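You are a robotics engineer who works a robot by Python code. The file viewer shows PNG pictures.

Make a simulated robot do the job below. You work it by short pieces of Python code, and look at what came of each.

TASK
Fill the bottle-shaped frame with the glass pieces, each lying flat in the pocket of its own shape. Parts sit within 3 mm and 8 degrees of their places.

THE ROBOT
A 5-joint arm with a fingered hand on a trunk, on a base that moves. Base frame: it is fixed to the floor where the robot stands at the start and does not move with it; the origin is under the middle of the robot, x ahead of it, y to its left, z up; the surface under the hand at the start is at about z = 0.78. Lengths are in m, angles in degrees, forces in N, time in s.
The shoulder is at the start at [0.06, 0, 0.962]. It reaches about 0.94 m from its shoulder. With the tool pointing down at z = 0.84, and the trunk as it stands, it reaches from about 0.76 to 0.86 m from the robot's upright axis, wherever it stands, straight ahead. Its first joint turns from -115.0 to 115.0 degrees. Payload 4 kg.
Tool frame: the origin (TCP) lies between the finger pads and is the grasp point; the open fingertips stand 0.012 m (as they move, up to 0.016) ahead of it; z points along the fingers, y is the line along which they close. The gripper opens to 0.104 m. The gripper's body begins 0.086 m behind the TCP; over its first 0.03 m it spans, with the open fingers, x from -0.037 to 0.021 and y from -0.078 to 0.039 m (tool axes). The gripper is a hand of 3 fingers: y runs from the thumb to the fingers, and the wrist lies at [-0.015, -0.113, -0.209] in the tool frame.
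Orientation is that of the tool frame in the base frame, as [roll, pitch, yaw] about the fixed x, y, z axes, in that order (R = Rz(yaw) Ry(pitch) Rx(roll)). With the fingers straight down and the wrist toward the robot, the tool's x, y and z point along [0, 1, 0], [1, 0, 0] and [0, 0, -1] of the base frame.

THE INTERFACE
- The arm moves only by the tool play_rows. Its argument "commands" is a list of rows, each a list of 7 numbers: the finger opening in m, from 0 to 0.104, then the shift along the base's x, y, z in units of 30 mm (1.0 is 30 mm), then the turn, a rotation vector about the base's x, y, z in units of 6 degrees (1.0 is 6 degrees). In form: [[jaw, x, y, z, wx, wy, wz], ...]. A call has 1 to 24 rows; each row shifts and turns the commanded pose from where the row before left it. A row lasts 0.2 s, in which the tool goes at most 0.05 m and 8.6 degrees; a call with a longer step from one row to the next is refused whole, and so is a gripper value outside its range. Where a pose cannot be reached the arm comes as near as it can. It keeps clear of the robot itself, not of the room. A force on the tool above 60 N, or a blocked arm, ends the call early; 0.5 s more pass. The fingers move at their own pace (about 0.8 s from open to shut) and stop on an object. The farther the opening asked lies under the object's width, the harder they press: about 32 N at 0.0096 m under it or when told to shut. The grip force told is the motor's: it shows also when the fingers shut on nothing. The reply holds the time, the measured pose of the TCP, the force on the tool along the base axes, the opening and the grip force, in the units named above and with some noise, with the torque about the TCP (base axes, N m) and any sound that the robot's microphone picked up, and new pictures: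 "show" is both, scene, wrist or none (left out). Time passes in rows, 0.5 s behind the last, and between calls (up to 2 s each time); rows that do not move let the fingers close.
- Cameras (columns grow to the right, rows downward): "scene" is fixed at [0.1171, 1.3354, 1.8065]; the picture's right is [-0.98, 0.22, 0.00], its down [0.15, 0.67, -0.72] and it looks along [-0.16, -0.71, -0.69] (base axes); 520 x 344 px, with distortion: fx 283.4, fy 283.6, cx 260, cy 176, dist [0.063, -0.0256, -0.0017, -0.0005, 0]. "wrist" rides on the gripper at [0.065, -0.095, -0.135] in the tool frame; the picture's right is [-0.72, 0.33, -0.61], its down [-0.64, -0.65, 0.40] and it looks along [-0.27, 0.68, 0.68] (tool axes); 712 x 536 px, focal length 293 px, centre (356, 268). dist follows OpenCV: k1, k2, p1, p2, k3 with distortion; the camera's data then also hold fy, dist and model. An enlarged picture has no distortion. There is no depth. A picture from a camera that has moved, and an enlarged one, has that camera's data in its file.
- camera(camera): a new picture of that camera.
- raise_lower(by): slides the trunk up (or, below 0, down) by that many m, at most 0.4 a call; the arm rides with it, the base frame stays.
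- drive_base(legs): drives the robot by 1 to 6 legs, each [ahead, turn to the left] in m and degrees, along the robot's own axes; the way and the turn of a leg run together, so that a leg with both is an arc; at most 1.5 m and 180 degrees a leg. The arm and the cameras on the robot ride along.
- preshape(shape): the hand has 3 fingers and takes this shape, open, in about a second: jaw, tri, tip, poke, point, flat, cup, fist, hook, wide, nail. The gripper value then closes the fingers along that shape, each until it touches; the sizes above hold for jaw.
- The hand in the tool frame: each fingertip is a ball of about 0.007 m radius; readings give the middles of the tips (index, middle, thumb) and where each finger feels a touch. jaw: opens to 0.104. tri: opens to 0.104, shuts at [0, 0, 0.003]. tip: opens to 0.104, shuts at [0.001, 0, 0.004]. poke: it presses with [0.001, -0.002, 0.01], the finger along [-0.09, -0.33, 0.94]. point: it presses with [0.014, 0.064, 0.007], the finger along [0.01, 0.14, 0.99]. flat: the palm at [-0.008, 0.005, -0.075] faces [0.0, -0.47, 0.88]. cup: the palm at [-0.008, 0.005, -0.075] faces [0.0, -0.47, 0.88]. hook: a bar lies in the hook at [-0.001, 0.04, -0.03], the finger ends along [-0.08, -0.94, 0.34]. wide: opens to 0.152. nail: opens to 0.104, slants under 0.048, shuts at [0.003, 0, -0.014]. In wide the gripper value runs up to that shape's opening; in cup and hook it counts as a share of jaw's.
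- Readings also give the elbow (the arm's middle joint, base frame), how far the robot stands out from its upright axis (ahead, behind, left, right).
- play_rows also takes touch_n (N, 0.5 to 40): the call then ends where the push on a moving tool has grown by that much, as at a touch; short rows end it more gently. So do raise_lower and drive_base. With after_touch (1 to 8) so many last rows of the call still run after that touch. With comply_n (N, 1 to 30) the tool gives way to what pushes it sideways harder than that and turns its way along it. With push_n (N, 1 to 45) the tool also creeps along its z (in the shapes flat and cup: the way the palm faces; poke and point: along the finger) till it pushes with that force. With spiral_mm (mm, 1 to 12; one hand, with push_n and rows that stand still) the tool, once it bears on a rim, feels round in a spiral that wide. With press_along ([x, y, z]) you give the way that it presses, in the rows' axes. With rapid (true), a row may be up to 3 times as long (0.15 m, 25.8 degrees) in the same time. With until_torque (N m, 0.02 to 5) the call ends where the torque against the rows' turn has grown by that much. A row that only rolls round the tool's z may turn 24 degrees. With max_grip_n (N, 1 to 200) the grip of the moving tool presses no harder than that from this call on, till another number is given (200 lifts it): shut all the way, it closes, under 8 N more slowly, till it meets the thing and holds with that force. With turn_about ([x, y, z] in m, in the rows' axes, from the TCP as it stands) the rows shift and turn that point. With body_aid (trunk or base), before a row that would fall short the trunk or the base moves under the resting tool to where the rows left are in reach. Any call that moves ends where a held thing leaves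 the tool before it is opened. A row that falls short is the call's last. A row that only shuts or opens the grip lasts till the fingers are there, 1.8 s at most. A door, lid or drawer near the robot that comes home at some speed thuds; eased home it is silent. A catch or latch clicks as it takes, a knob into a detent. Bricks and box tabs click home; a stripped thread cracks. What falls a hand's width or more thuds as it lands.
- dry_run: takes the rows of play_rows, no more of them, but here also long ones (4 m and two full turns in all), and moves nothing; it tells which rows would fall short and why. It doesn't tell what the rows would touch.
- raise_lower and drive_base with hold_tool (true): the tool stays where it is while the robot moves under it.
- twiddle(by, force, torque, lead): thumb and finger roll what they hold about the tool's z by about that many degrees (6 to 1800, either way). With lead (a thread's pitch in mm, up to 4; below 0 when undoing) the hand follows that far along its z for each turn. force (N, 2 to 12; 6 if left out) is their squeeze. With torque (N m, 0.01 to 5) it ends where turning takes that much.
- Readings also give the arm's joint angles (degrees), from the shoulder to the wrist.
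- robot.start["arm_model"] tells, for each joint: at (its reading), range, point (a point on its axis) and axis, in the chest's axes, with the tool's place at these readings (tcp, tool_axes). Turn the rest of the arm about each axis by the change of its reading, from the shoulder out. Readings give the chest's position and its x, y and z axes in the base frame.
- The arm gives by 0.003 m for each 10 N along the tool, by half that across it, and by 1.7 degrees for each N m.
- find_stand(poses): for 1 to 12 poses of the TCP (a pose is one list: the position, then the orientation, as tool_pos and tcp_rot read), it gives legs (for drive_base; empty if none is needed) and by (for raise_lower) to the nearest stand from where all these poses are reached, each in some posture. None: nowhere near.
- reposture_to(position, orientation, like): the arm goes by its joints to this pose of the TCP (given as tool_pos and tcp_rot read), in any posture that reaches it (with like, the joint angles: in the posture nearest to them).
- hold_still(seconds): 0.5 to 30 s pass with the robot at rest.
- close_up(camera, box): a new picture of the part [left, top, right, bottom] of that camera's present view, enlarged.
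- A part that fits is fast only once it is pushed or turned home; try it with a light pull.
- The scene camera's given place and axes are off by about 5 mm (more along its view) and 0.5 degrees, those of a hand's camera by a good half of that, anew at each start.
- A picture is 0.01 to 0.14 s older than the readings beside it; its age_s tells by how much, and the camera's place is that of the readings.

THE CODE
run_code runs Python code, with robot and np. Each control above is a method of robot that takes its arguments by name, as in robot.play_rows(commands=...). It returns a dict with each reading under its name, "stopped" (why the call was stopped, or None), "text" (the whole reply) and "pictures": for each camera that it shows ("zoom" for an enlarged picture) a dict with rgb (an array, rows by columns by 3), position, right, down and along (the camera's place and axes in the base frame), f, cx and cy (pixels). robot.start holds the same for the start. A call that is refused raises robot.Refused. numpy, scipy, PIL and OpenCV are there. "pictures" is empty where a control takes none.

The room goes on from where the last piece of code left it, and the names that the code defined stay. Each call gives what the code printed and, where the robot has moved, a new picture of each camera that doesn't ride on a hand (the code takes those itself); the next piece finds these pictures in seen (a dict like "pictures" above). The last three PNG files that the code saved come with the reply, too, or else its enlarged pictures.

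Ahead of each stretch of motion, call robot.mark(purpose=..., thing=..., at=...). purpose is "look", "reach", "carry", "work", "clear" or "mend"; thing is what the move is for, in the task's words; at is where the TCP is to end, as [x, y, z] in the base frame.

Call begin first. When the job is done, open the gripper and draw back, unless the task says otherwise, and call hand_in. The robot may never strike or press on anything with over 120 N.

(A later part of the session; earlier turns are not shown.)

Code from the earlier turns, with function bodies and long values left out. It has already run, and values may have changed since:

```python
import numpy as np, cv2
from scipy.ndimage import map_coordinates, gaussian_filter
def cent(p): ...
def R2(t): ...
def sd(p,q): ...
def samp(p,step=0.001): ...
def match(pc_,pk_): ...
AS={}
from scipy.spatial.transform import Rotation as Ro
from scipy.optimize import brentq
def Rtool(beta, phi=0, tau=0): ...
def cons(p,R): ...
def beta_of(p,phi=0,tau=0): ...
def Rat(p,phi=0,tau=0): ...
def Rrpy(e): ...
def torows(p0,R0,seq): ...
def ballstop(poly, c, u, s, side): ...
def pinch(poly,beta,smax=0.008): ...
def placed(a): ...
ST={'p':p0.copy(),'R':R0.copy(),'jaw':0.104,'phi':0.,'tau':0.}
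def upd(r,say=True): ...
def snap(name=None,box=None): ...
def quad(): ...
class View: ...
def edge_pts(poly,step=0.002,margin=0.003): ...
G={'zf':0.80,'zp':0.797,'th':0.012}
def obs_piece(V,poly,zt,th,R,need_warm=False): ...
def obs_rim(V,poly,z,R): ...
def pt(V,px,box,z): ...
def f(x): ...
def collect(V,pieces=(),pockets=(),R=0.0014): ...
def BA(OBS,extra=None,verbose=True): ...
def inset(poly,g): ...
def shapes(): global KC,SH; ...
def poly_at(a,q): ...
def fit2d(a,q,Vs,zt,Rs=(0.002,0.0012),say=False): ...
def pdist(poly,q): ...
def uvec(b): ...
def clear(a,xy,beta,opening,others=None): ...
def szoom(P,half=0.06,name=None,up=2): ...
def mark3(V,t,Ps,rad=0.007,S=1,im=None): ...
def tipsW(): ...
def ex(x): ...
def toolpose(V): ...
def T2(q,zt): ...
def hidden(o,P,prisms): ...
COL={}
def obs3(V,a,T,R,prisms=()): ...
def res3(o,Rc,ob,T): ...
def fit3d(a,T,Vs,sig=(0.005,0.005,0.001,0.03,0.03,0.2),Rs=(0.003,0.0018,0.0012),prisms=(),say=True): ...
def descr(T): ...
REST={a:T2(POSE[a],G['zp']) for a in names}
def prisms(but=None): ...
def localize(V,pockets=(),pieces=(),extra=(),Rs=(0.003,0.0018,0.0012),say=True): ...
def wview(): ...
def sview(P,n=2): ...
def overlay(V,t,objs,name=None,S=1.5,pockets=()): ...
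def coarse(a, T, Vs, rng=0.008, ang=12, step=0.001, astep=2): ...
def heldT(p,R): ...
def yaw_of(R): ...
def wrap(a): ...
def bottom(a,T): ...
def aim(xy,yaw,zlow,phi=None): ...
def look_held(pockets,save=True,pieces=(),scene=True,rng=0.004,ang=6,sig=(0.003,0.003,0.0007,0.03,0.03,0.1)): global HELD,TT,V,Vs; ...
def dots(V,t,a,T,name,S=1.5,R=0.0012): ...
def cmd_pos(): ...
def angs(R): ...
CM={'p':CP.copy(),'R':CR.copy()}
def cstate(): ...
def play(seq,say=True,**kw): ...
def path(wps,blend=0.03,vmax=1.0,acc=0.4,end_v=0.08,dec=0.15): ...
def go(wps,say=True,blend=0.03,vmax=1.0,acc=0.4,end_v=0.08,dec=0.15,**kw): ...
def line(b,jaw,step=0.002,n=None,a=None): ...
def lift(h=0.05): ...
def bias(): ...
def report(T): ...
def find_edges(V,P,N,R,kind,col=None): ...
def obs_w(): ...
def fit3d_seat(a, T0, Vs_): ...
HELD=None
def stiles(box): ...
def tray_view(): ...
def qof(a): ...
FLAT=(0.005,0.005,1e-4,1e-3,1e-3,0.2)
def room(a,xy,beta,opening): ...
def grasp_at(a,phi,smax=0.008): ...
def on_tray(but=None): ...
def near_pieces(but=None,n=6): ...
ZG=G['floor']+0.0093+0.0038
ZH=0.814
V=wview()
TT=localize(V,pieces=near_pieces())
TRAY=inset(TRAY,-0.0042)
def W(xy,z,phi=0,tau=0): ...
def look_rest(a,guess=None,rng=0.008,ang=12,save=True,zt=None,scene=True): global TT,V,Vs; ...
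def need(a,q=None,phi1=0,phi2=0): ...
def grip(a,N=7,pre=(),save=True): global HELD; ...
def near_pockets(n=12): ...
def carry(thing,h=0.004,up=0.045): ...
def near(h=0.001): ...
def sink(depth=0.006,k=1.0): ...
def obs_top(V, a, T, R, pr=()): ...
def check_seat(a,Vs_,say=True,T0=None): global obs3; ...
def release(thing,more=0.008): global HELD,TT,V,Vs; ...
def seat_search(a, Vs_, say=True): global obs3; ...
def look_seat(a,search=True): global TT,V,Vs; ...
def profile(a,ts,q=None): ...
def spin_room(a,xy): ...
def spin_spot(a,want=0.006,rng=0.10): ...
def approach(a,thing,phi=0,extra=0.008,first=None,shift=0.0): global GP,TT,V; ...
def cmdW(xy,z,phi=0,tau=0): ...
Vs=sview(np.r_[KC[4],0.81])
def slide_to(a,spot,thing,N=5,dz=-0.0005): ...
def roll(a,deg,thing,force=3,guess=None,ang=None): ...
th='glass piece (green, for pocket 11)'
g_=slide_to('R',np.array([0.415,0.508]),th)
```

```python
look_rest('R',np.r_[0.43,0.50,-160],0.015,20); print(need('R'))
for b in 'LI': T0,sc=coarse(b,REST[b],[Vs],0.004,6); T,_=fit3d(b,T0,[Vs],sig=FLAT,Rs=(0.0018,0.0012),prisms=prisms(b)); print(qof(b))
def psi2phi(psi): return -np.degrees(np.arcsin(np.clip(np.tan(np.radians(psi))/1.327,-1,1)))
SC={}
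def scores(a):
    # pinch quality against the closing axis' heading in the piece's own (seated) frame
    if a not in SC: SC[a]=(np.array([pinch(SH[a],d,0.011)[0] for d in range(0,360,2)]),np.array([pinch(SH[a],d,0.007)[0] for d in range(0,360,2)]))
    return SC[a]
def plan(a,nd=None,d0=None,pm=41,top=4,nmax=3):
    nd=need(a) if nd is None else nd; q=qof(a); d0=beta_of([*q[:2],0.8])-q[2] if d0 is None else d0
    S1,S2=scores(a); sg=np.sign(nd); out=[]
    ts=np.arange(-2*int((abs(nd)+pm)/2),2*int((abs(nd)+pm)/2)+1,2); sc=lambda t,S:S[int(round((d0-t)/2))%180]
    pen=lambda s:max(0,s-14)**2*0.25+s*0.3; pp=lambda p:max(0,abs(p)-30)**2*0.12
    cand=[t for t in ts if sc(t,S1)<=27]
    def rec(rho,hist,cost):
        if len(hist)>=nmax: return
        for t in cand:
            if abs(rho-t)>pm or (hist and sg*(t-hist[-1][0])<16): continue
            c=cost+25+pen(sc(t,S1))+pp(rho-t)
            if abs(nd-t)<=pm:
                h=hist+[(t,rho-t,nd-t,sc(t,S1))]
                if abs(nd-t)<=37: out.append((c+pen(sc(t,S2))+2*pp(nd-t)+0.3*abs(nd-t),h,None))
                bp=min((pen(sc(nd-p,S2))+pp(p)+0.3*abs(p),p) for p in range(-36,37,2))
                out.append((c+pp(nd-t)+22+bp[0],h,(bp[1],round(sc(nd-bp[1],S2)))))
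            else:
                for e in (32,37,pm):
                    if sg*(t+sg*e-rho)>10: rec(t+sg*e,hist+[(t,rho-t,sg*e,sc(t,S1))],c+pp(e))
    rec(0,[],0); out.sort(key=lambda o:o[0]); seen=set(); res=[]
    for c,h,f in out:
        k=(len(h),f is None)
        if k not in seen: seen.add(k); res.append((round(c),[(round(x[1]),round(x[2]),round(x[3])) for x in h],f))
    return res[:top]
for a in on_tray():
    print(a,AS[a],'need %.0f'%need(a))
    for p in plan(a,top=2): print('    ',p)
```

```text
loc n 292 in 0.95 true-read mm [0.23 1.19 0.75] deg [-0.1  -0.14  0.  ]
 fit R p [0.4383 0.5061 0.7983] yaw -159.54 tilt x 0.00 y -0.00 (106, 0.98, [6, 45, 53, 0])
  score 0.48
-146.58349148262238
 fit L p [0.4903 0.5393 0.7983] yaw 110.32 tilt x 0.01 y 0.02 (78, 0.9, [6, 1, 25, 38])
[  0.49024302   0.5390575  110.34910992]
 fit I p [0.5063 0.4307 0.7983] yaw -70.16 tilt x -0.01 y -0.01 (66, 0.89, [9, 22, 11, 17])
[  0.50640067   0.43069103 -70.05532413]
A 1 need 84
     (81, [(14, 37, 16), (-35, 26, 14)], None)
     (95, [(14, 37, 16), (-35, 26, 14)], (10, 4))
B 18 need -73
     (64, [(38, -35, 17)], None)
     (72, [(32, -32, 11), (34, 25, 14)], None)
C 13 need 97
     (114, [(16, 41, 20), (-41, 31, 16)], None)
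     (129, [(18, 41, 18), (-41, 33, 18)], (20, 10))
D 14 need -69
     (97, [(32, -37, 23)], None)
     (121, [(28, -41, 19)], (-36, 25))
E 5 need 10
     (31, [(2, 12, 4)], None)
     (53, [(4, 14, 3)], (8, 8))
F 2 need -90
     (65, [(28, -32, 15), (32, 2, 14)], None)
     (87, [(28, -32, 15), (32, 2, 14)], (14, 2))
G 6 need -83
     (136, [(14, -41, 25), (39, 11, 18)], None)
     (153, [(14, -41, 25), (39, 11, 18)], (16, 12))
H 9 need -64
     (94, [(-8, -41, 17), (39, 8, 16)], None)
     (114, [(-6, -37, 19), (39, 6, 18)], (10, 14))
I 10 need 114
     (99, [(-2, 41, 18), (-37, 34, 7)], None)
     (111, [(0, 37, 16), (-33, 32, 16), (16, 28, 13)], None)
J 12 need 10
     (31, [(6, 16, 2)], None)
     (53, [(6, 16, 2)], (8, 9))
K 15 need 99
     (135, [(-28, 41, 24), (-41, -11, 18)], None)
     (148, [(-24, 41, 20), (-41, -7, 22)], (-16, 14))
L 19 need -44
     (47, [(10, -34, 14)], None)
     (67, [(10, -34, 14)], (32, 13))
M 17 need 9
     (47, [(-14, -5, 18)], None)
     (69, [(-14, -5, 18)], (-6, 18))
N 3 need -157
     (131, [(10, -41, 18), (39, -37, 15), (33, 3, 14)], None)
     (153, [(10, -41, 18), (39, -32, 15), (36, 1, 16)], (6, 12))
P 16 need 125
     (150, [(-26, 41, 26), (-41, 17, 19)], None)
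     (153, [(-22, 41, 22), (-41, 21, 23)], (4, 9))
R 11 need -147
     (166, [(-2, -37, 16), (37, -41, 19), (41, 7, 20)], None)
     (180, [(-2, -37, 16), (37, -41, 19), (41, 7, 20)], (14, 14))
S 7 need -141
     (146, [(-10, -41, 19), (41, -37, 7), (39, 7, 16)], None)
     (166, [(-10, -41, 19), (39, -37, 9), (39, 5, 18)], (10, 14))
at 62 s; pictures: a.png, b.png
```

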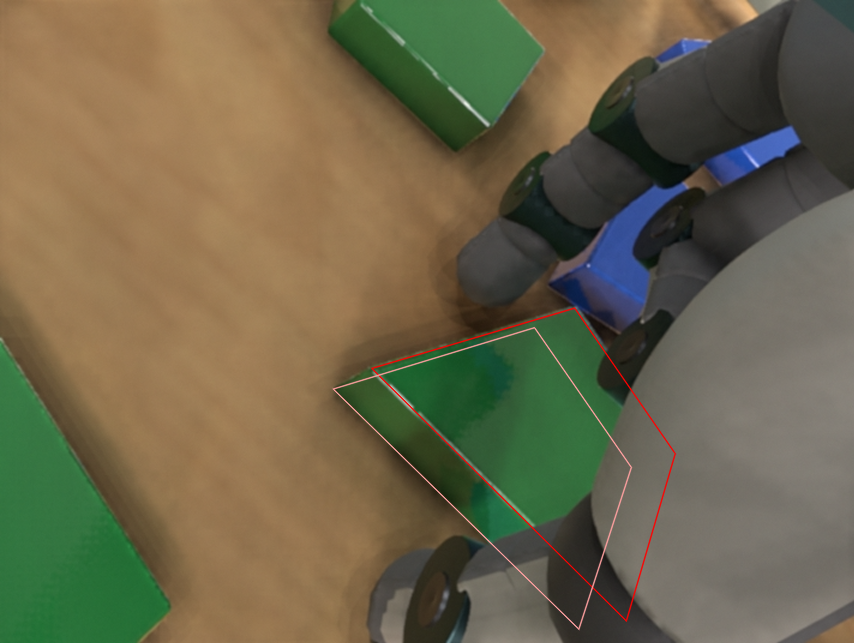

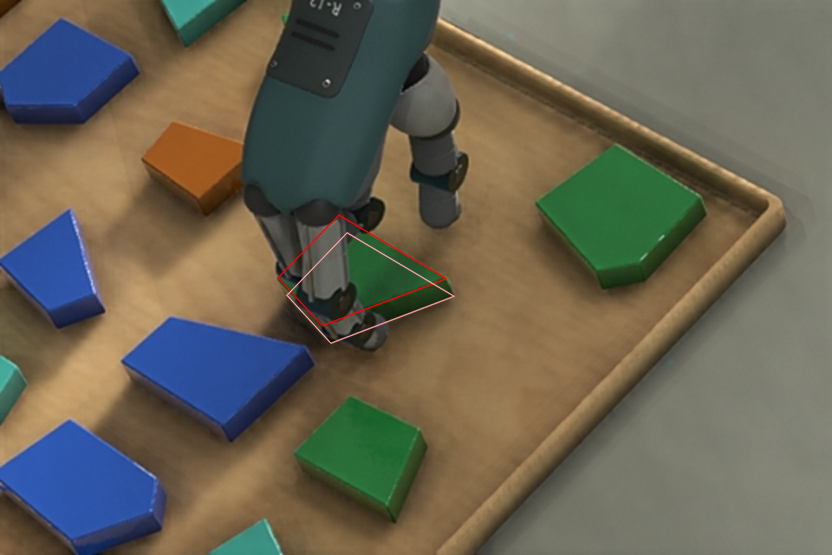

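```python
TC=np.array([0,-0.0007,0.0038]); HC=0.0096
def tcp_for(C,phi,tau=0):
    p=np.array(C,float)
    for _ in range(2): p=np.array(C)-Rat(p,phi,tau)@TC
    return p
def pinch_pose(a,phi,smax=0.011,h=HC):
    poly=poly_at(a,qof(a)); c=cent(poly); p=np.r_[c,0.8]
    for _ in range(2):
        b=beta_of(p,phi); sc,ang,s,rm,w,m=pinch(poly,b,smax); C=np.r_[c+s*uvec(b+90)+m*uvec(b),G['floor']+h]; p=tcp_for(C,phi)
    return p,b,w,ang,s,C
BZ=np.array([0,0,0.0012,0,0])
def regrip(a,psi,thing,N=3,smax=0.011,extra=0.014,up=0.018,shift=0.0,look=True):
    phi=psi2phi(psi); p,b,w,ang,s,C=pinch_pose(a,phi,smax); op=round(w+extra,4); p=p+np.r_[shift*uvec(b),0]
    print(a,'pinch phi %.1f w %.4f ang %.0f s %.3f'%(phi,w,ang,s),room(a,p[:2],b,op))
    robot.mark(purpose='reach',thing=thing,at=[float(v) for v in p])
    c0=cstate(); c1=np.r_[p,phi,0]+BZ; o0=round(max(ST['r']['width']+0.008,0),4); seq=[]
    if ST['jaw']==0: seq=line(c0,o0,n=1)
    else: o0=ST['jaw']
    z=ZG+up; seq+=path([(*c0[:2],z,c0[3],c0[4],o0),(*c1[:2],z,phi,0,op),(*c1,op)],blend=0.008,vmax=0.9,end_v=0.06,dec=0.1)
    seq+=[(c1[:3],Rat(c1[:3],phi,0),0.0)]
    r=play(seq,max_grip_n=N); print(r['fingertips'],r.get('touch'))
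    if look: hold_look(a)
def hold_look(a,guess=None,rng=0.008,ang=14,save=True):
    global HELD
    T=look_rest(a,guess,rng,ang,save); tp,tR=TT; HELD=(a,tR.T@(T[0]-tp),tR.T@T[1]); r=ST['r']
    print(' in hand mm',(HELD[1]*1000).round(1),'tips over floor',[float(round((tp+tR@np.array(t))[2]*1000-G['floor']*1000,1)) for t in r['fingertips'][::2]],'need %.1f'%need(a),'bias',bias().round(4))
def phi_place(a):
    tp,tR=TT; y=tR[:,1]; d=np.degrees(np.arctan2(y[1],y[0]))-qof(a)[2]; off=R2(np.radians(-qof(a)[2]))@(tp[:2]-qof(a)[:2])
    f=lambda ph: wrap(beta_of([*(KC[AS[a]]+off),0.81],ph)-d)
    return brentq(f,-55,55) if f(-55)*f(55)<0 and abs(f(0))<60 else None
def swing(a,phi1,thing,spot=None,step=6.0,look=True,h=HC,**kw):
    tp,tR=TT; c0=cstate(); C0=CM['p']+CM['R']@TC; Ct=tp+tR@TC; q=qof(a); b0=beta_of(c0[:3],c0[3])
    dz=np.clip(G['floor']+h-Ct[2],-0.001,0.001); C1=C0+[0,0,dz]
    if spot is not None:
        db=beta_of([*spot,0.8],phi1)-b0; C1[:2]+=np.array(spot)+R2(np.radians(db))@(Ct[:2]-q[:2])-Ct[:2]
    us=np.linspace(0,1,60); ph=c0[3]+(phi1-c0[3])*us; Cs=C0+(C1-C0)*us[:,None]; ta=c0[4]*(1-us)
    Ps=np.array([tcp_for(C,p_,t_) for C,p_,t_ in zip(Cs,ph,ta)]); Rs=Ro.from_matrix([Rat(P,p_,t_) for P,p_,t_ in zip(Ps,ph,ta)])
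    S=np.r_[0,np.cumsum(np.maximum(np.degrees((Rs[1:]*Rs[:-1].inv()).magnitude())/step,np.linalg.norm(np.diff(Ps,axis=0),axis=1)/0.015))]
    n=int(np.ceil(S[-1]))+2; v=np.minimum(1,np.minimum(np.arange(1,n+1)/2,np.arange(n,0,-1)/3)); uu=np.interp(np.cumsum(v)/v.sum()*S[-1],S,us); seq=[]
    for u in uu:
        p_=c0[3]+(phi1-c0[3])*u; t_=c0[4]*(1-u); P=tcp_for(C0+(C1-C0)*u,p_,t_); seq.append((P,Rat(P,p_,t_),0.0))
    robot.mark(purpose='work',thing=thing,at=[float(v) for v in seq[-1][0]])
    r=play(seq,**kw); print(r['fingertips'],r.get('touch'))
    db=ST['beta']-b0; g=np.r_[(Ct+C1-C0)[:2]+R2(np.radians(db))@(q[:2]-Ct[:2]),q[2]+db]; print(' expect',g.round(4))
    if look: hold_look(a,g)
    else: REST[a]=T2(g,G['zp'])
print(spin_spot('R'))
regrip('R',-2,th)
```

```text
(array([0.42833417, 0.48605873]), np.float64(0.007855543270797223))
R pinch phi 1.5 w 0.0404 ang 16 s 0.000 [(-9.5, 'L'), (39.0, 'S')]
t 67.1 p [0.4419, 0.509, 0.8078] beta 49.60 phi 1.70 tau -0.00 F [-2.1, -1.3, 14.2] w 0.0314 g 3.3 stop None
[[-0.0001, 0.025, 0.004], [-0.0085, -0.0042, -0.0527], [0.0012, -0.0166, 0.0027]] [[0.0007, 0.0237, 0.0094], None, [-0.0001, -0.0168, 0.0089]]
 loc n 313 in 0.90 true-read mm [-1.03  0.66 -0.75] deg [-0.16 -0.14  0.06]
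 fit R p [0.4408 0.5081 0.7983] yaw -157.80 tilt x -0.01 y -0.01 (152, 0.93, [18, 58, 49, 16])
  score 0.73
 in hand mm [-1.2 -1.2  8.7] tips over floor [16.7, 18.0] need -148.4 bias [-0.0001 -0.0011 -0.0061  0.0192 -0.035 ]
at 67 s; pictures: scene, a.png, b.png
```

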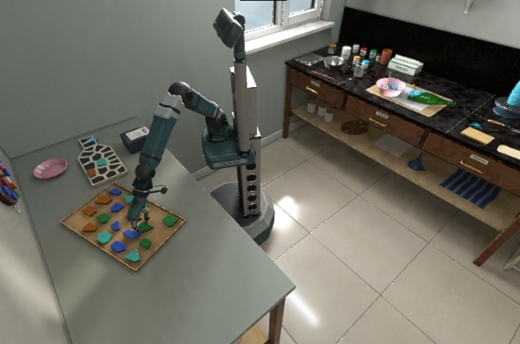

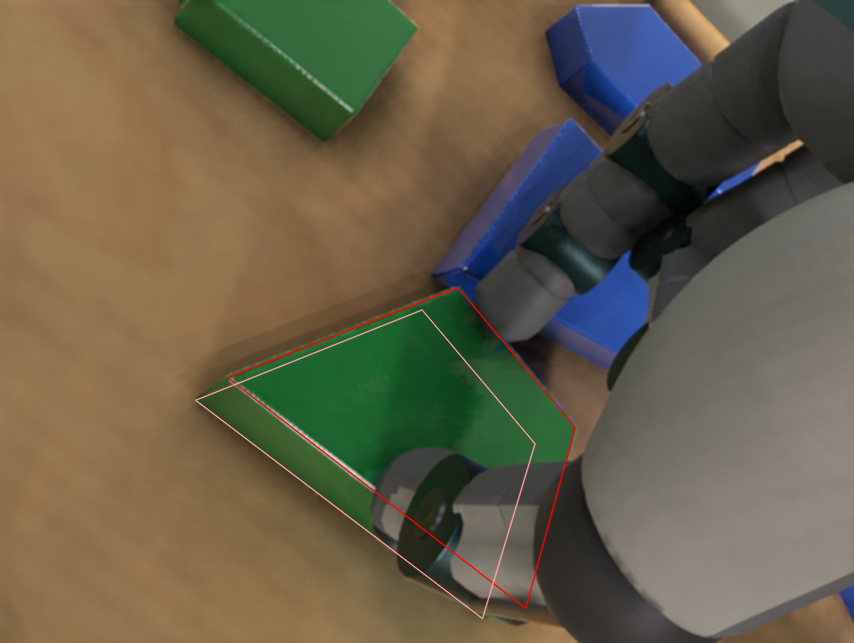

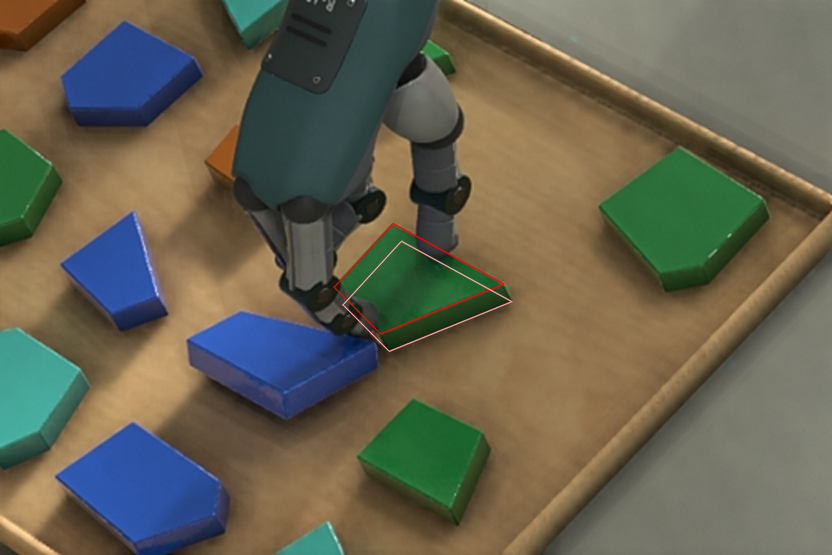

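```python
robot.mark(purpose='mend',thing=th,at=list(CM['p']+[0,0,0.015]))
c=cstate(); c[2]=ZH+0.002
r=play(line(c,0.050,0.004)); print(r['fingertips'],r.get('touch'))
V=wview(); TT=localize(V,pieces='SNKIPM'); Vs=sview(TT[0])
for b in 'RL':
    T0,sc=coarse(b,REST[b],[V,Vs],0.010,14); REST[b],_=fit3d(b,T0,[V,Vs],sig=FLAT,Rs=(0.0018,0.0012))
overlay(V,V.tiles[3],[(b,REST[b]) for b in 'RL'],'a.png',1.2); overlay(Vs,Vs.tiles[0],[(b,REST[b]) for b in 'RL'],'b.png',1.6)
for psi in range(-40,41,5):
    p,b,w,ang,s,C=pinch_pose('R',psi2phi(psi)); print(psi,'w %.4f ang %.0f s %.3f'%(w,ang,s),room('R',p[:2],b,w+0.004))
```

```text
t 68.4 p [0.4406, 0.5093, 0.8157] beta 49.71 phi 1.50 tau 0.20 F [1.1, 1.0, 0.4] w 0.0503 g 0.0 stop None
[[0.0001, 0.0323, 0.0041], [-0.0092, -0.0045, -0.0477], [-0.0003, -0.0334, 0.0042]] None
 loc n 350 in 0.87 true-read mm [0.03 1.   0.05] deg [ 0.   -0.03  0.04]
 fit R p [0.4406 0.5079 0.7984] yaw -157.87 tilt x -0.02 y -0.03 (173, 0.91, [20, 58, 62, 18])
 fit L p [0.4906 0.5394 0.7984] yaw 109.48 tilt x 0.01 y 0.02 (125, 0.82, [4, 12, 26, 61])
-40 w 0.0489 ang 38 s 0.000 [(6.4, 'L'), (31.7, 'S')]
-35 w 0.0458 ang 33 s 0.000 [(4.3, 'L'), (33.6, 'S')]
-30 w 0.0435 ang 28 s 0.000 [(2.4, 'L'), (35.4, 'S')]
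-25 w 0.0417 ang 23 s 0.000 [(0.7, 'L'), (37.1, 'S')]
-20 w 0.0405 ang 17 s 0.000 [(-1.0, 'L'), (38.7, 'S')]
-15 w 0.0398 ang 12 s 0.000 [(-2.5, 'L'), (40.3, 'S')]
-10 w 0.0396 ang 7 s 0.000 [(-4.0, 'L'), (41.9, 'S')]
-5 w 0.0398 ang 11 s 0.000 [(-5.5, 'L'), (43.4, 'S')]
0 w 0.0405 ang 16 s 0.000 [(-6.9, 'L'), (45.0, 'S')]
5 w 0.0414 ang 21 s -0.001 [(-7.8, 'L'), (47.4, 'S')]
10 w 0.0426 ang 27 s -0.003 [(-8.1, 'L'), (50.5, 'L')]
15 w 0.0440 ang 32 s -0.006 [(-7.8, 'L'), (52.0, 'L')]
20 w 0.0404 ang 33 s 0.005 [(1.0, 'L'), (48.2, 'S')]
25 w 0.0435 ang 31 s 0.002 [(1.3, 'L'), (51.5, 'L')]
30 w 0.0462 ang 36 s 0.000 [(2.6, 'L'), (51.9, 'I')]
35 w 0.0554 ang 3 s -0.009 [(-2.9, 'L'), (38.4, 'I')]
40 w 0.0540 ang 12 s -0.005 [(4.3, 'L'), (38.5, 'I')]
at 68 s; pictures: scene, a.png, b.png
```

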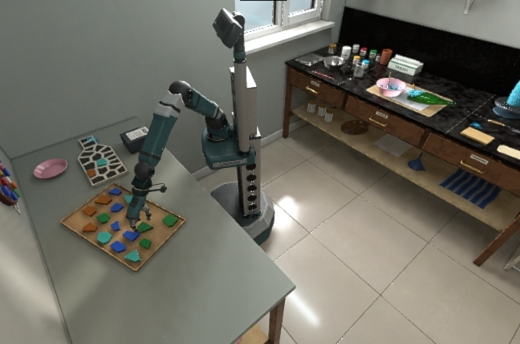

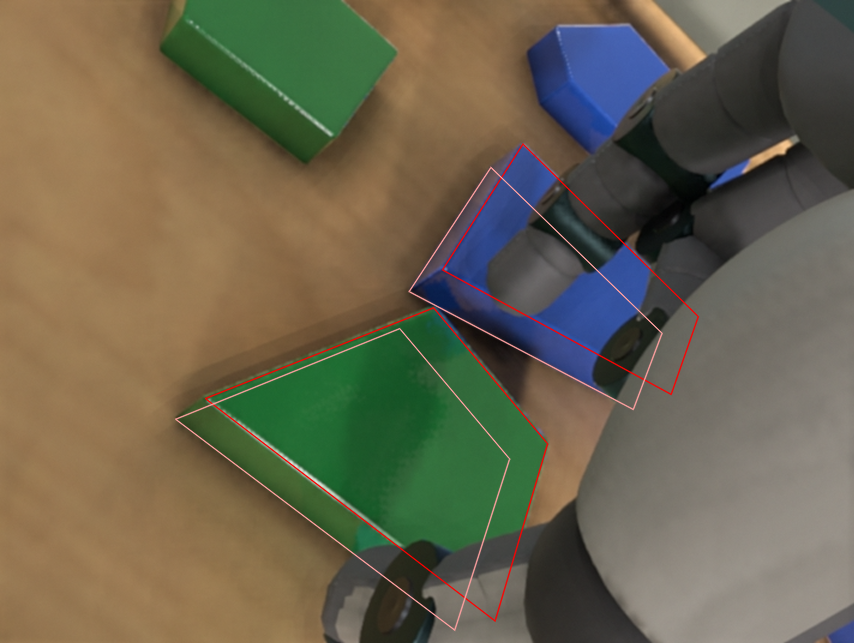

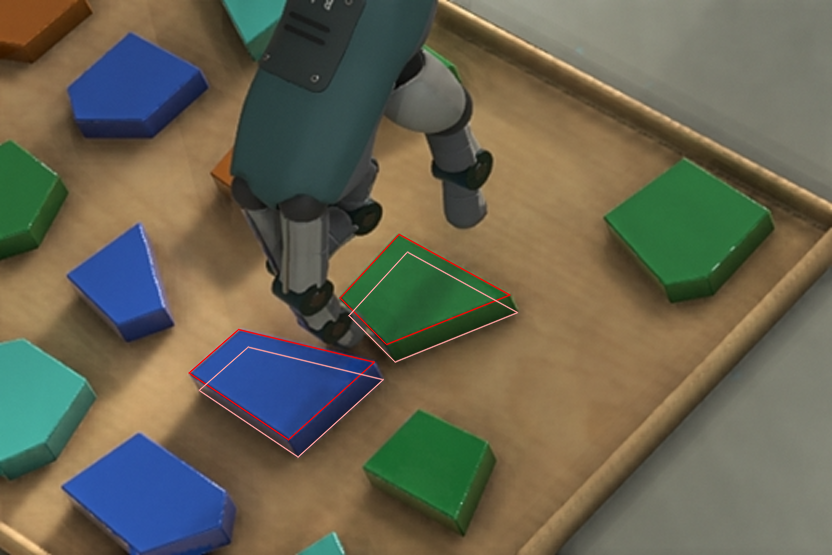

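```python
def pick_open(a,p,b,w,lo=0.003,hi=0.007):
    # gaps for index and thumb that share the room with the neighbours
    rm=room(a,p[:2],b,w); gi=float(np.clip(rm[0][0]/1000*0.5,lo,hi)); gt=float(np.clip(rm[1][0]/1000*0.5,lo,hi))
    return round(w+gi+gt,4),(gi-gt)/2,min(rm[0][0]/1000-gi,rm[1][0]/1000-gt),rm
def hover(a,psi,thing,smax=0.011,far=False,stop=None,first=(0,0),minroom=0.0005,N=3,h=HC,look=True):
    global GP,V,TT
    phi=psi2phi(psi); p,b,w,ang,s,C=pinch_pose(a,phi,smax,h); op,sh,slack,rm=pick_open(a,p,b,w); p=p+np.r_[sh*uvec(b),0]
    print(a,'pinch phi %.1f w %.4f ang %.0f s %.3f open %.4f slack %.4f'%(phi,w,ang,s,op,slack),rm)
    assert slack>=minroom,'no room'
    GP=(p,phi,op,b,sh); stop=slack<0.004 if stop is None else stop
    robot.mark(purpose='reach',thing=thing,at=[float(v) for v in p])
    c0=cstate(); seq=[]; o0=ST['jaw']; z=p[2]+0.0165
    if o0==0: o0=round(ST['r']['width']+0.009,4); seq=line(c0,o0,n=1)
    if far: wp=[(c0[0]+first[0],c0[1]+first[1],c0[2]+0.045,c0[3],c0[4],o0),(*p[:2],z+0.035,phi,0,op),(*p[:2],z,phi,0,op)]; bl=[0.025,0.03]
    else: wp=[(*c0[:2],max(z,c0[2])+0.002,c0[3],c0[4],o0),(*p[:2],z+0.002,phi,0,op),(*p[:2],z,phi,0,op)]; bl=[0.008,0.002]
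    play(seq+path(wp,blend=bl,vmax=1.0,end_v=0.07,dec=0.15))
    if stop: V=wview(); TT=localize(V,pieces=near_pieces()); b_=bias(); print(' bias',b_.round(4))
    else: b_=np.r_[CM['p']-ST['p'],0,0]; b_[2]+=0.0003
    return b_
def down(a,b_,N=3,look=True):
    p,phi,op,b,sh=GP; c1=np.r_[p,phi,0]+np.r_[0.7*b_[:2],0.5*b_[2]+0.0006,0,0]
    r=play(line(c1,op,0.005),touch_n=3)
    if r['stopped']: print(r.get('touch')); raise RuntimeError('touched on the way down')
    c2=c1.copy(); c2[:2]-=sh*uvec(b)
    r=play(line(c2,op,n=1)*(abs(sh)>0.0007)+line(c2,0.0,n=1,a=c2),max_grip_n=N); print(r['fingertips'],r.get('touch'))
    if look: hold_look(a)
b_=hover('R',40,th,minroom=0.0005)
snap('a.png'); szoom(ST['p']+[0,0,0.03],0.09,'b.png');
```

```text
R pinch phi -39.2 w 0.0540 ang 12 s -0.005 open 0.0640 slack 0.0012 [(4.2, 'L'), (40.0, 'I')]
t 71.3 p [0.4443, 0.504, 0.8168] beta 94.36 phi -39.20 tau -0.08 F [-0.1, -0.6, -0.1] w 0.063 g 0.1 stop None
 loc n 340 in 0.76 true-read mm [-0.86  0.14 -0.73] deg [ 0.08 -0.03  0.08]
 bias [ 0.0004 -0.0017 -0.0007  0.0153  0.1563]
at 71 s; pictures: scene, a.png, b.png
```

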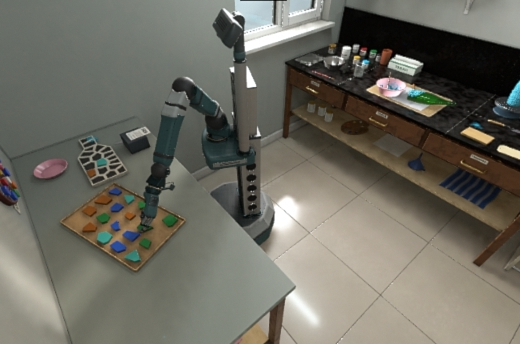

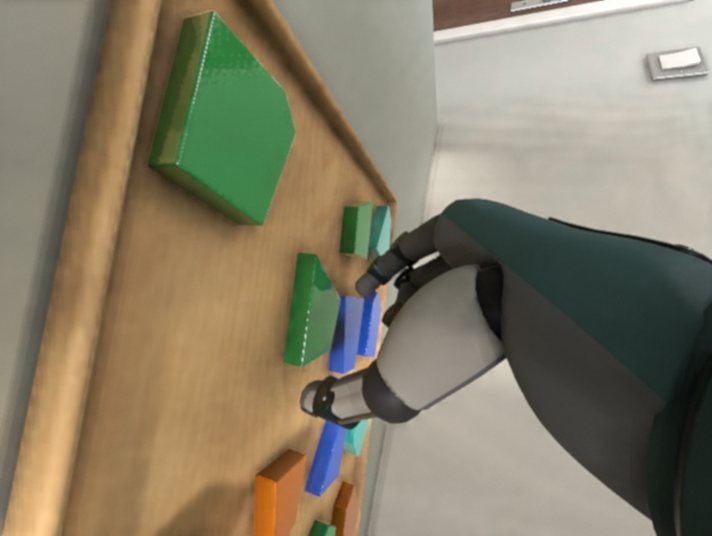

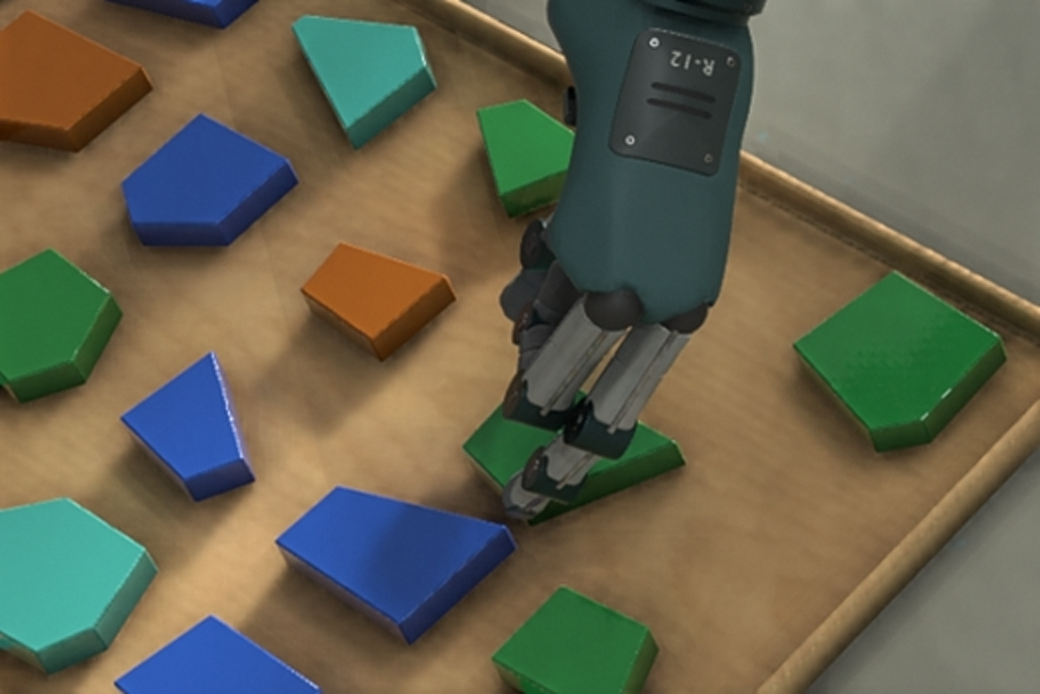

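```python
def res3(o,Rc,ob,T):
    uv,n,d,zz,i=ob; p,Rm=T; r=np.c_[uv,np.ones(len(uv))]@Rc.T@Rm; oo=(o-p)@Rm
    Q=oo+r*((zz-oo[2])/r[:,2])[:,None]; k=np.abs(r[:,2])/np.sqrt(r[:,2]**2+(r[:,:2]*n).sum(1)**2)
    return ((Q[:,:2]*n).sum(1)-d)*k*1.15
TT=localize(V,pieces=near_pieces()); b_=bias(); print(b_.round(4))
down('R',b_)
```

```text
loc n 385 in 0.81 true-read mm [-0.86  0.14 -0.81] deg [-0.01 -0.    0.05]
[ 0.0004 -0.0017 -0.0006 -0.0186  0.0692]
t 72.5 p [0.4445, 0.5019, 0.8012] beta 94.36 phi -39.20 tau -0.08 F [0.1, 0.5, -0.9] w 0.063 g 0.0 stop None
t 74.0 p [0.4442, 0.5051, 0.8012] beta 94.36 phi -39.20 tau -0.08 F [-0.5, 0.0, 0.1] w 0.0519 g 2.9 stop None
[[-0.0004, 0.032, 0.0039], [-0.0089, -0.0041, -0.0515], [0.0006, -0.035, 0.0027]] [[-0.0003, 0.0274, 0.0046], None, [-0.0015, -0.0285, 0.0046]]
 loc n 197 in 0.97 true-read mm [-0.24 -0.42 -1.24] deg [-0.05  0.05  0.04]
 fit R p [0.4408 0.5052 0.7984] yaw -160.54 tilt x -0.02 y -0.03 (46, 0.65, [6, 8, 4, 12])
  score 0.62
 in hand mm [ 3.3  0.8 -0.8] tips over floor [10.9, 11.1] need -145.8 bias [ 0.     -0.0015 -0.0008 -0.0799  0.031 ]
at 74 s; pictures: scene, a.png, b.png
```

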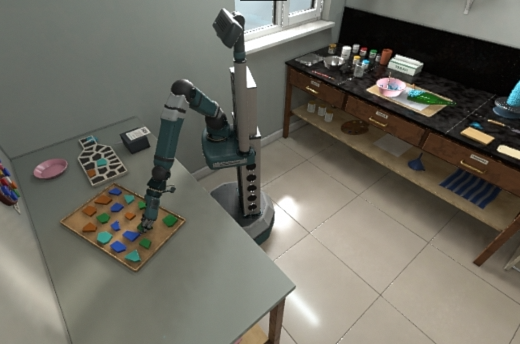

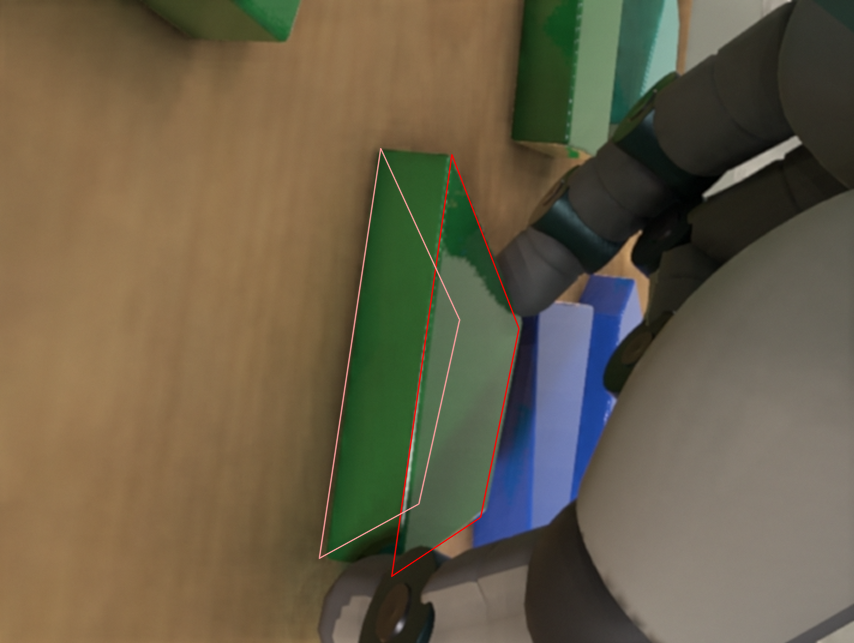

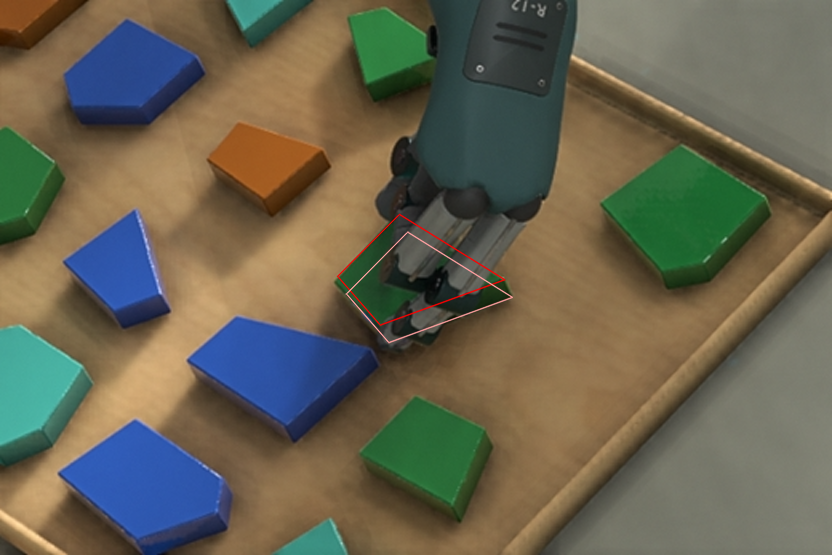

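```python
def pdists(poly,Q):
    a=poly[None]; e=(np.roll(poly,-1,0)-poly)[None]; q=Q[:,None]; t=np.clip(((q-a)*e).sum(-1)/(e*e).sum(-1),0,1)
    d=np.linalg.norm(a+e*t[...,None]-q,axis=-1).min(1); return np.where(sd(poly,Q)<0,-d,d)
def slide_prof(u): return 1-(1-np.minimum(1,u/0.8))**2.5
def sweep_clear(a,q,C,b0,db,w,shift):
    us=np.linspace(0.06,1,16); B=samp(poly_at(a,q),0.006); B=np.vstack([B,poly_at(a,q)])-C; P=[];rad=[]
    for u in us:
        c=C+shift*slide_prof(u); b=b0+db*u
        P+=[c+B@R2(np.radians(db*u)).T,[c+uvec(b)*(w/2+0.006)],[c-uvec(b)*(w/2+0.006)]]; rad+=[np.zeros(len(B)),[0.010],[0.0125]]
    P=np.vstack(P); rad=np.concatenate(rad); d=-sd(TRAY,P)
    for b in on_tray(a):
        if np.linalg.norm(qof(b)[:2]-C)<0.2: d=np.minimum(d,pdists(poly_at(b,qof(b)),P))
    return (d-rad).min()
def free_spot(a,q,want):
    return spin_room(a,q)>=want
def choose_shift(a,phi1,want=0.004,spin=None,rng=0.09):
    tp,tR=TT; C=(tp+tR@TC)[:2]; q=qof(a); b0=beta_of(tp,ST['phi']); w=ST['r']['width']+0.002
    g=np.arange(-rng,rng+1e-6,0.005); D=np.stack(np.meshgrid(g,g),-1).reshape(-1,2); D=D[np.argsort(np.linalg.norm(D,axis=1))]; best=(-9,None,None)
    for d in D:
        if sd(TRAY,(C+d)[None])[0]>-0.025: continue
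        db=beta_of([*(C+d),0.8],phi1)-b0; end=C+d+R2(np.radians(db))@(q[:2]-C); s2=spin_room(a,end)-spin if spin is not None else 1
        if s2<best[0]: continue
        s=sweep_clear(a,q,C,b0,db,w,d)-want
        if min(s,s2)>best[0]: best=(min(s,s2),d,s+want)
        if best[0]>=0: break
    print(' slide mm',(best[1]*1000).round(),'clear %.4f'%best[2],'margin %.4f'%best[0]); return best[1],best[2]
def swing(a,phi1,thing,shift=(0,0),step=6.0,look=True,h=HC,**kw):
    tp,tR=TT; c0=cstate(); C0=CM['p']+CM['R']@TC; Ct=tp+tR@TC; q=qof(a); b0=ST['beta']
    dC=np.r_[shift,np.clip(G['floor']+h-Ct[2],-0.0012,0.001)]
    def pose(u):
        p_=c0[3]+(phi1-c0[3])*u; t_=c0[4]*(1-u); P=tcp_for(C0+dC*slide_prof(u),p_,t_); return P,Rat(P,p_,t_),0.0
    us=np.linspace(0,1,60); L=[pose(u) for u in us]; Ps=np.array([l[0] for l in L]); Rs=Ro.from_matrix([l[1] for l in L])
    S=np.r_[0,np.cumsum(np.maximum(np.degrees((Rs[1:]*Rs[:-1].inv()).magnitude())/step,np.linalg.norm(np.diff(Ps,axis=0),axis=1)/0.014))]
    n=int(np.ceil(S[-1]))+2; v=np.minimum(1,np.minimum(np.arange(1,n+1)/2,np.arange(n,0,-1)/3)); seq=[pose(u) for u in np.interp(np.cumsum(v)/v.sum()*S[-1],S,us)]
    robot.mark(purpose='work',thing=thing,at=[float(v) for v in seq[-1][0]])
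    r=play(seq,**kw); print(r['fingertips'],r.get('touch'))
    db=ST['beta']-b0; g=np.r_[(Ct+dC)[:2]+R2(np.radians(db))@(q[:2]-Ct[:2]),q[2]+db]; print(' expect',g.round(4))
    if look: hold_look(a,g)
    else: REST[a]=T2(g,G['zp'])
d,cl=choose_shift('R',0,spin=0.007)
assert cl>0.001
swing('R',0,th,d)
T,_=fit3d('R',REST['R'],[V,Vs],sig=(0.002,0.002,0.002,0.1,0.1,0.1))
```

```text
slide mm [-30.   5.] clear 0.0043 margin 0.0003
t 75.4 p [0.423, 0.5069, 0.8] beta 85.37 phi -25.70 tau 0.27 F [-0.5, 0.1, -0.2] w 0.0371 g 2.7 stop stopped in row 5: the held thing left the tool; the commanded pose is now the measured one
   aim now [0.4231 0.5071 0.7994]
[[0.0002, 0.0238, 0.0044], [-0.0089, -0.0041, -0.0526], [0.0002, -0.0266, 0.0024]] [[-0.0016, 0.0177, 0.0052], None, [-0.0026, -0.0208, 0.005]]
 expect [   0.4111    0.5111 -169.5325]
 loc n 192 in 0.82 true-read mm [-0.72 -0.04 -1.26] deg [ 0.01  0.   -0.04]
 fit R p [0.4185 0.5128 0.7983] yaw -155.56 tilt x -0.00 y 0.00 (36, 0.92, [1, 0, 31, 1])
  score 0.16
 in hand mm [ 4.   5.6 -1.5] tips over floor [8.2, 10.3] need -148.7 bias [ 8.0000e-04  3.0000e-04  7.0000e-04  5.8486e+00 -2.5730e-01]
 fit R p [0.4193 0.5129 0.7977] yaw -153.55 tilt x 0.21 y 1.84 (42, 0.86, [4, 0, 31, 1])
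at 75 s; pictures: scene, a.png, b.png
```

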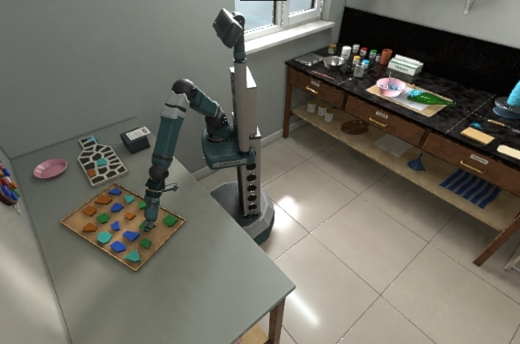

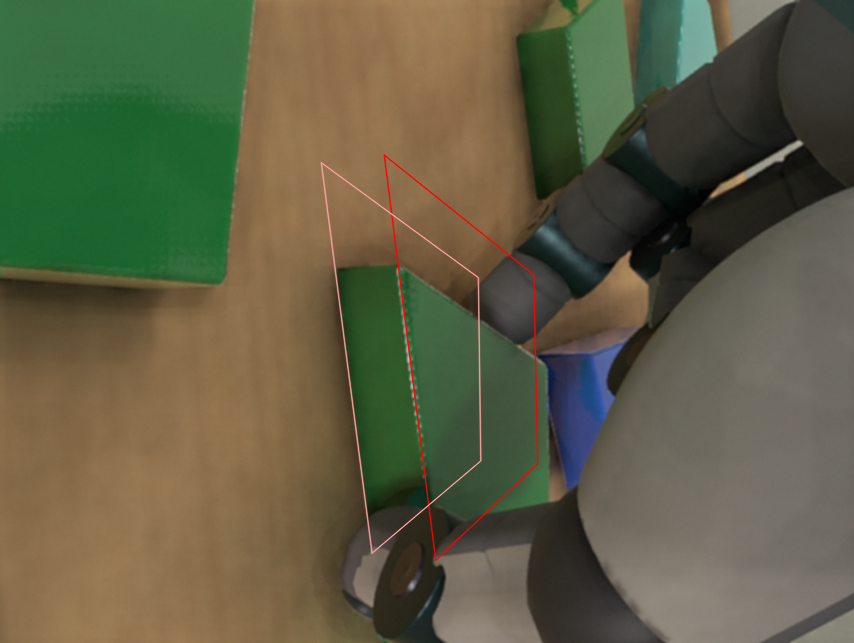

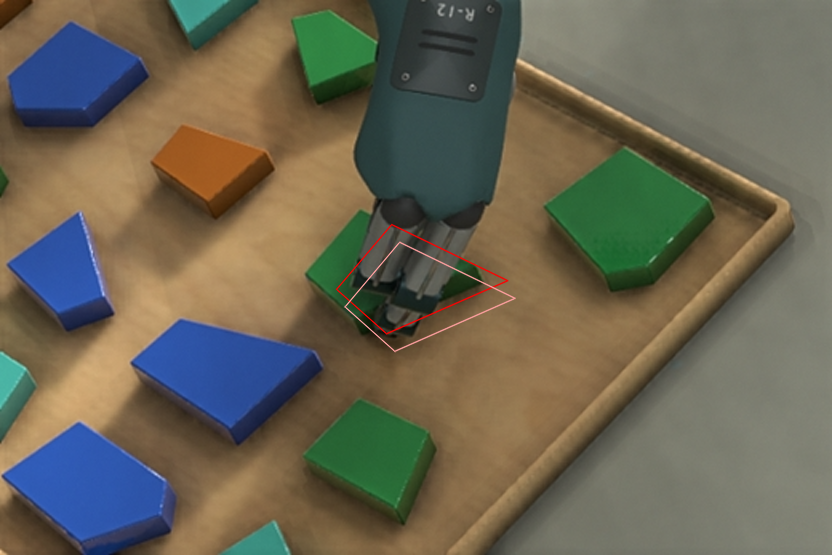

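```python
CM['R']=ST['R'].copy()
def play(seq,say=True,**kw):
    import re
    rows=torows(CM['p'],CM['R'],seq)
    for i in range(0,len(rows),24):
        ch=rows[i:i+24]; r=robot.play_rows(commands=ch,**kw); upd(r,say); last=seq[i+len(ch)-1]
        if r['stopped'] or 'commanded pose' in r['text'] or 'push_n' in kw or 'comply_n' in kw:
            m=re.search(r'row (\d+)',str(r['stopped'])); j=i+int(m.group(1))-1 if m else i+len(ch)-1
            ST['jaw']=seq[j][2]; CM['R']=seq[j][1].copy(); CM['p']=cmd_pos()
            if 'measured one' in r['text'] or np.degrees(Ro.from_matrix(CM['R']@ST['R'].T).magnitude())>0.7: CM['R']=ST['R'].copy()
            print('   aim now',CM['p'].round(4))
            if r['stopped']: break
        else: CM['p'],CM['R'],ST['jaw']=np.array(last[0],float),last[1].copy(),last[2]
    return r
def coarse(a,T,Vs,rng=0.008,ang=12,step=0.001,astep=2):
    p,Rm=T; res=0.0005; H=0.075+rng; g=np.arange(-H,H,res); X,Y=np.meshgrid(g,g,indexing='ij'); Ls=[]
    ch=COL[a]-COL[a].mean(); ch/=np.linalg.norm(ch); warm=COL[a][0]>0.7
    for V in Vs:
        c,ok=V.color(np.stack([X,Y,0*X],-1)@Rm.T+p); nr=np.maximum(np.linalg.norm(c,axis=-1),1)
        if warm: L=np.clip((12.5-np.degrees(np.arccos(np.clip((c@COL[a])/nr,-1,1))))/4,0,1)
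        else:
            cc=c-c.mean(-1,keepdims=True); m=np.maximum(np.linalg.norm(cc,axis=-1),1e-3)
            L=np.clip(((cc@ch)/m-0.72)/0.15,0,1)*np.clip((m/nr-0.07)/0.06,0,1)
        Ls.append((gaussian_filter(L*ok*(nr>30),0.8),(V.pose()[0]-p)@Rm))
    idx,q,n=edge_pts(SH[a],0.002,0.001); s=np.arange(-rng,rng+1e-9,step); S=np.stack(np.meshgrid(s,s,indexing='ij'),-1).reshape(-1,2); best=(-1,)
    for th in np.arange(-ang,ang+1e-9,astep):
        Rz=R2(np.radians(th)); qq=q@Rz.T; nn=n@Rz.T; sc=0
        for L,o in Ls:
            near=((o[:2]-qq)*nn).sum(1)>0; k=np.where(near,o[2]/(o[2]+G['th']),1.)[None,:,None]
            Q=o[:2]+(qq[None]+S[:,None]-o[:2])*k
            f=lambda Z:L[np.clip(np.round((Z[...,0]+H)/res).astype(int),0,len(g)-1),np.clip(np.round((Z[...,1]+H)/res).astype(int),0,len(g)-1)]
            sc=sc+(f(Q-0.0012*nn)-f(Q+0.0012*nn)).mean(1)
        j=np.argmax(sc)
        if sc[j]>best[0]: best=(sc[j],S[j],th)
    return (p+Rm@np.r_[best[1],0],Rm@Ro.from_euler('z',best[2],degrees=True).as_matrix()),best[0]/len(Vs)
hold_look('R',[0.435,0.505,-160],0.012,20)
```

```text
loc n 197 in 0.80 true-read mm [-0.73 -0.04 -1.2 ] deg [ 0.06 -0.   -0.03]
 fit R p [0.4316 0.502  0.7983] yaw -155.97 tilt x 0.00 y -0.01 (108, 0.96, [13, 39, 32, 20])
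  score 0.51
 in hand mm [-8.5 -4.1  4.6] tips over floor [8.3, 10.3] need -149.9 bias [ 0.0008  0.0003  0.0006 -0.001   0.0557]
at 75 s; pictures: a.png, b.png
```

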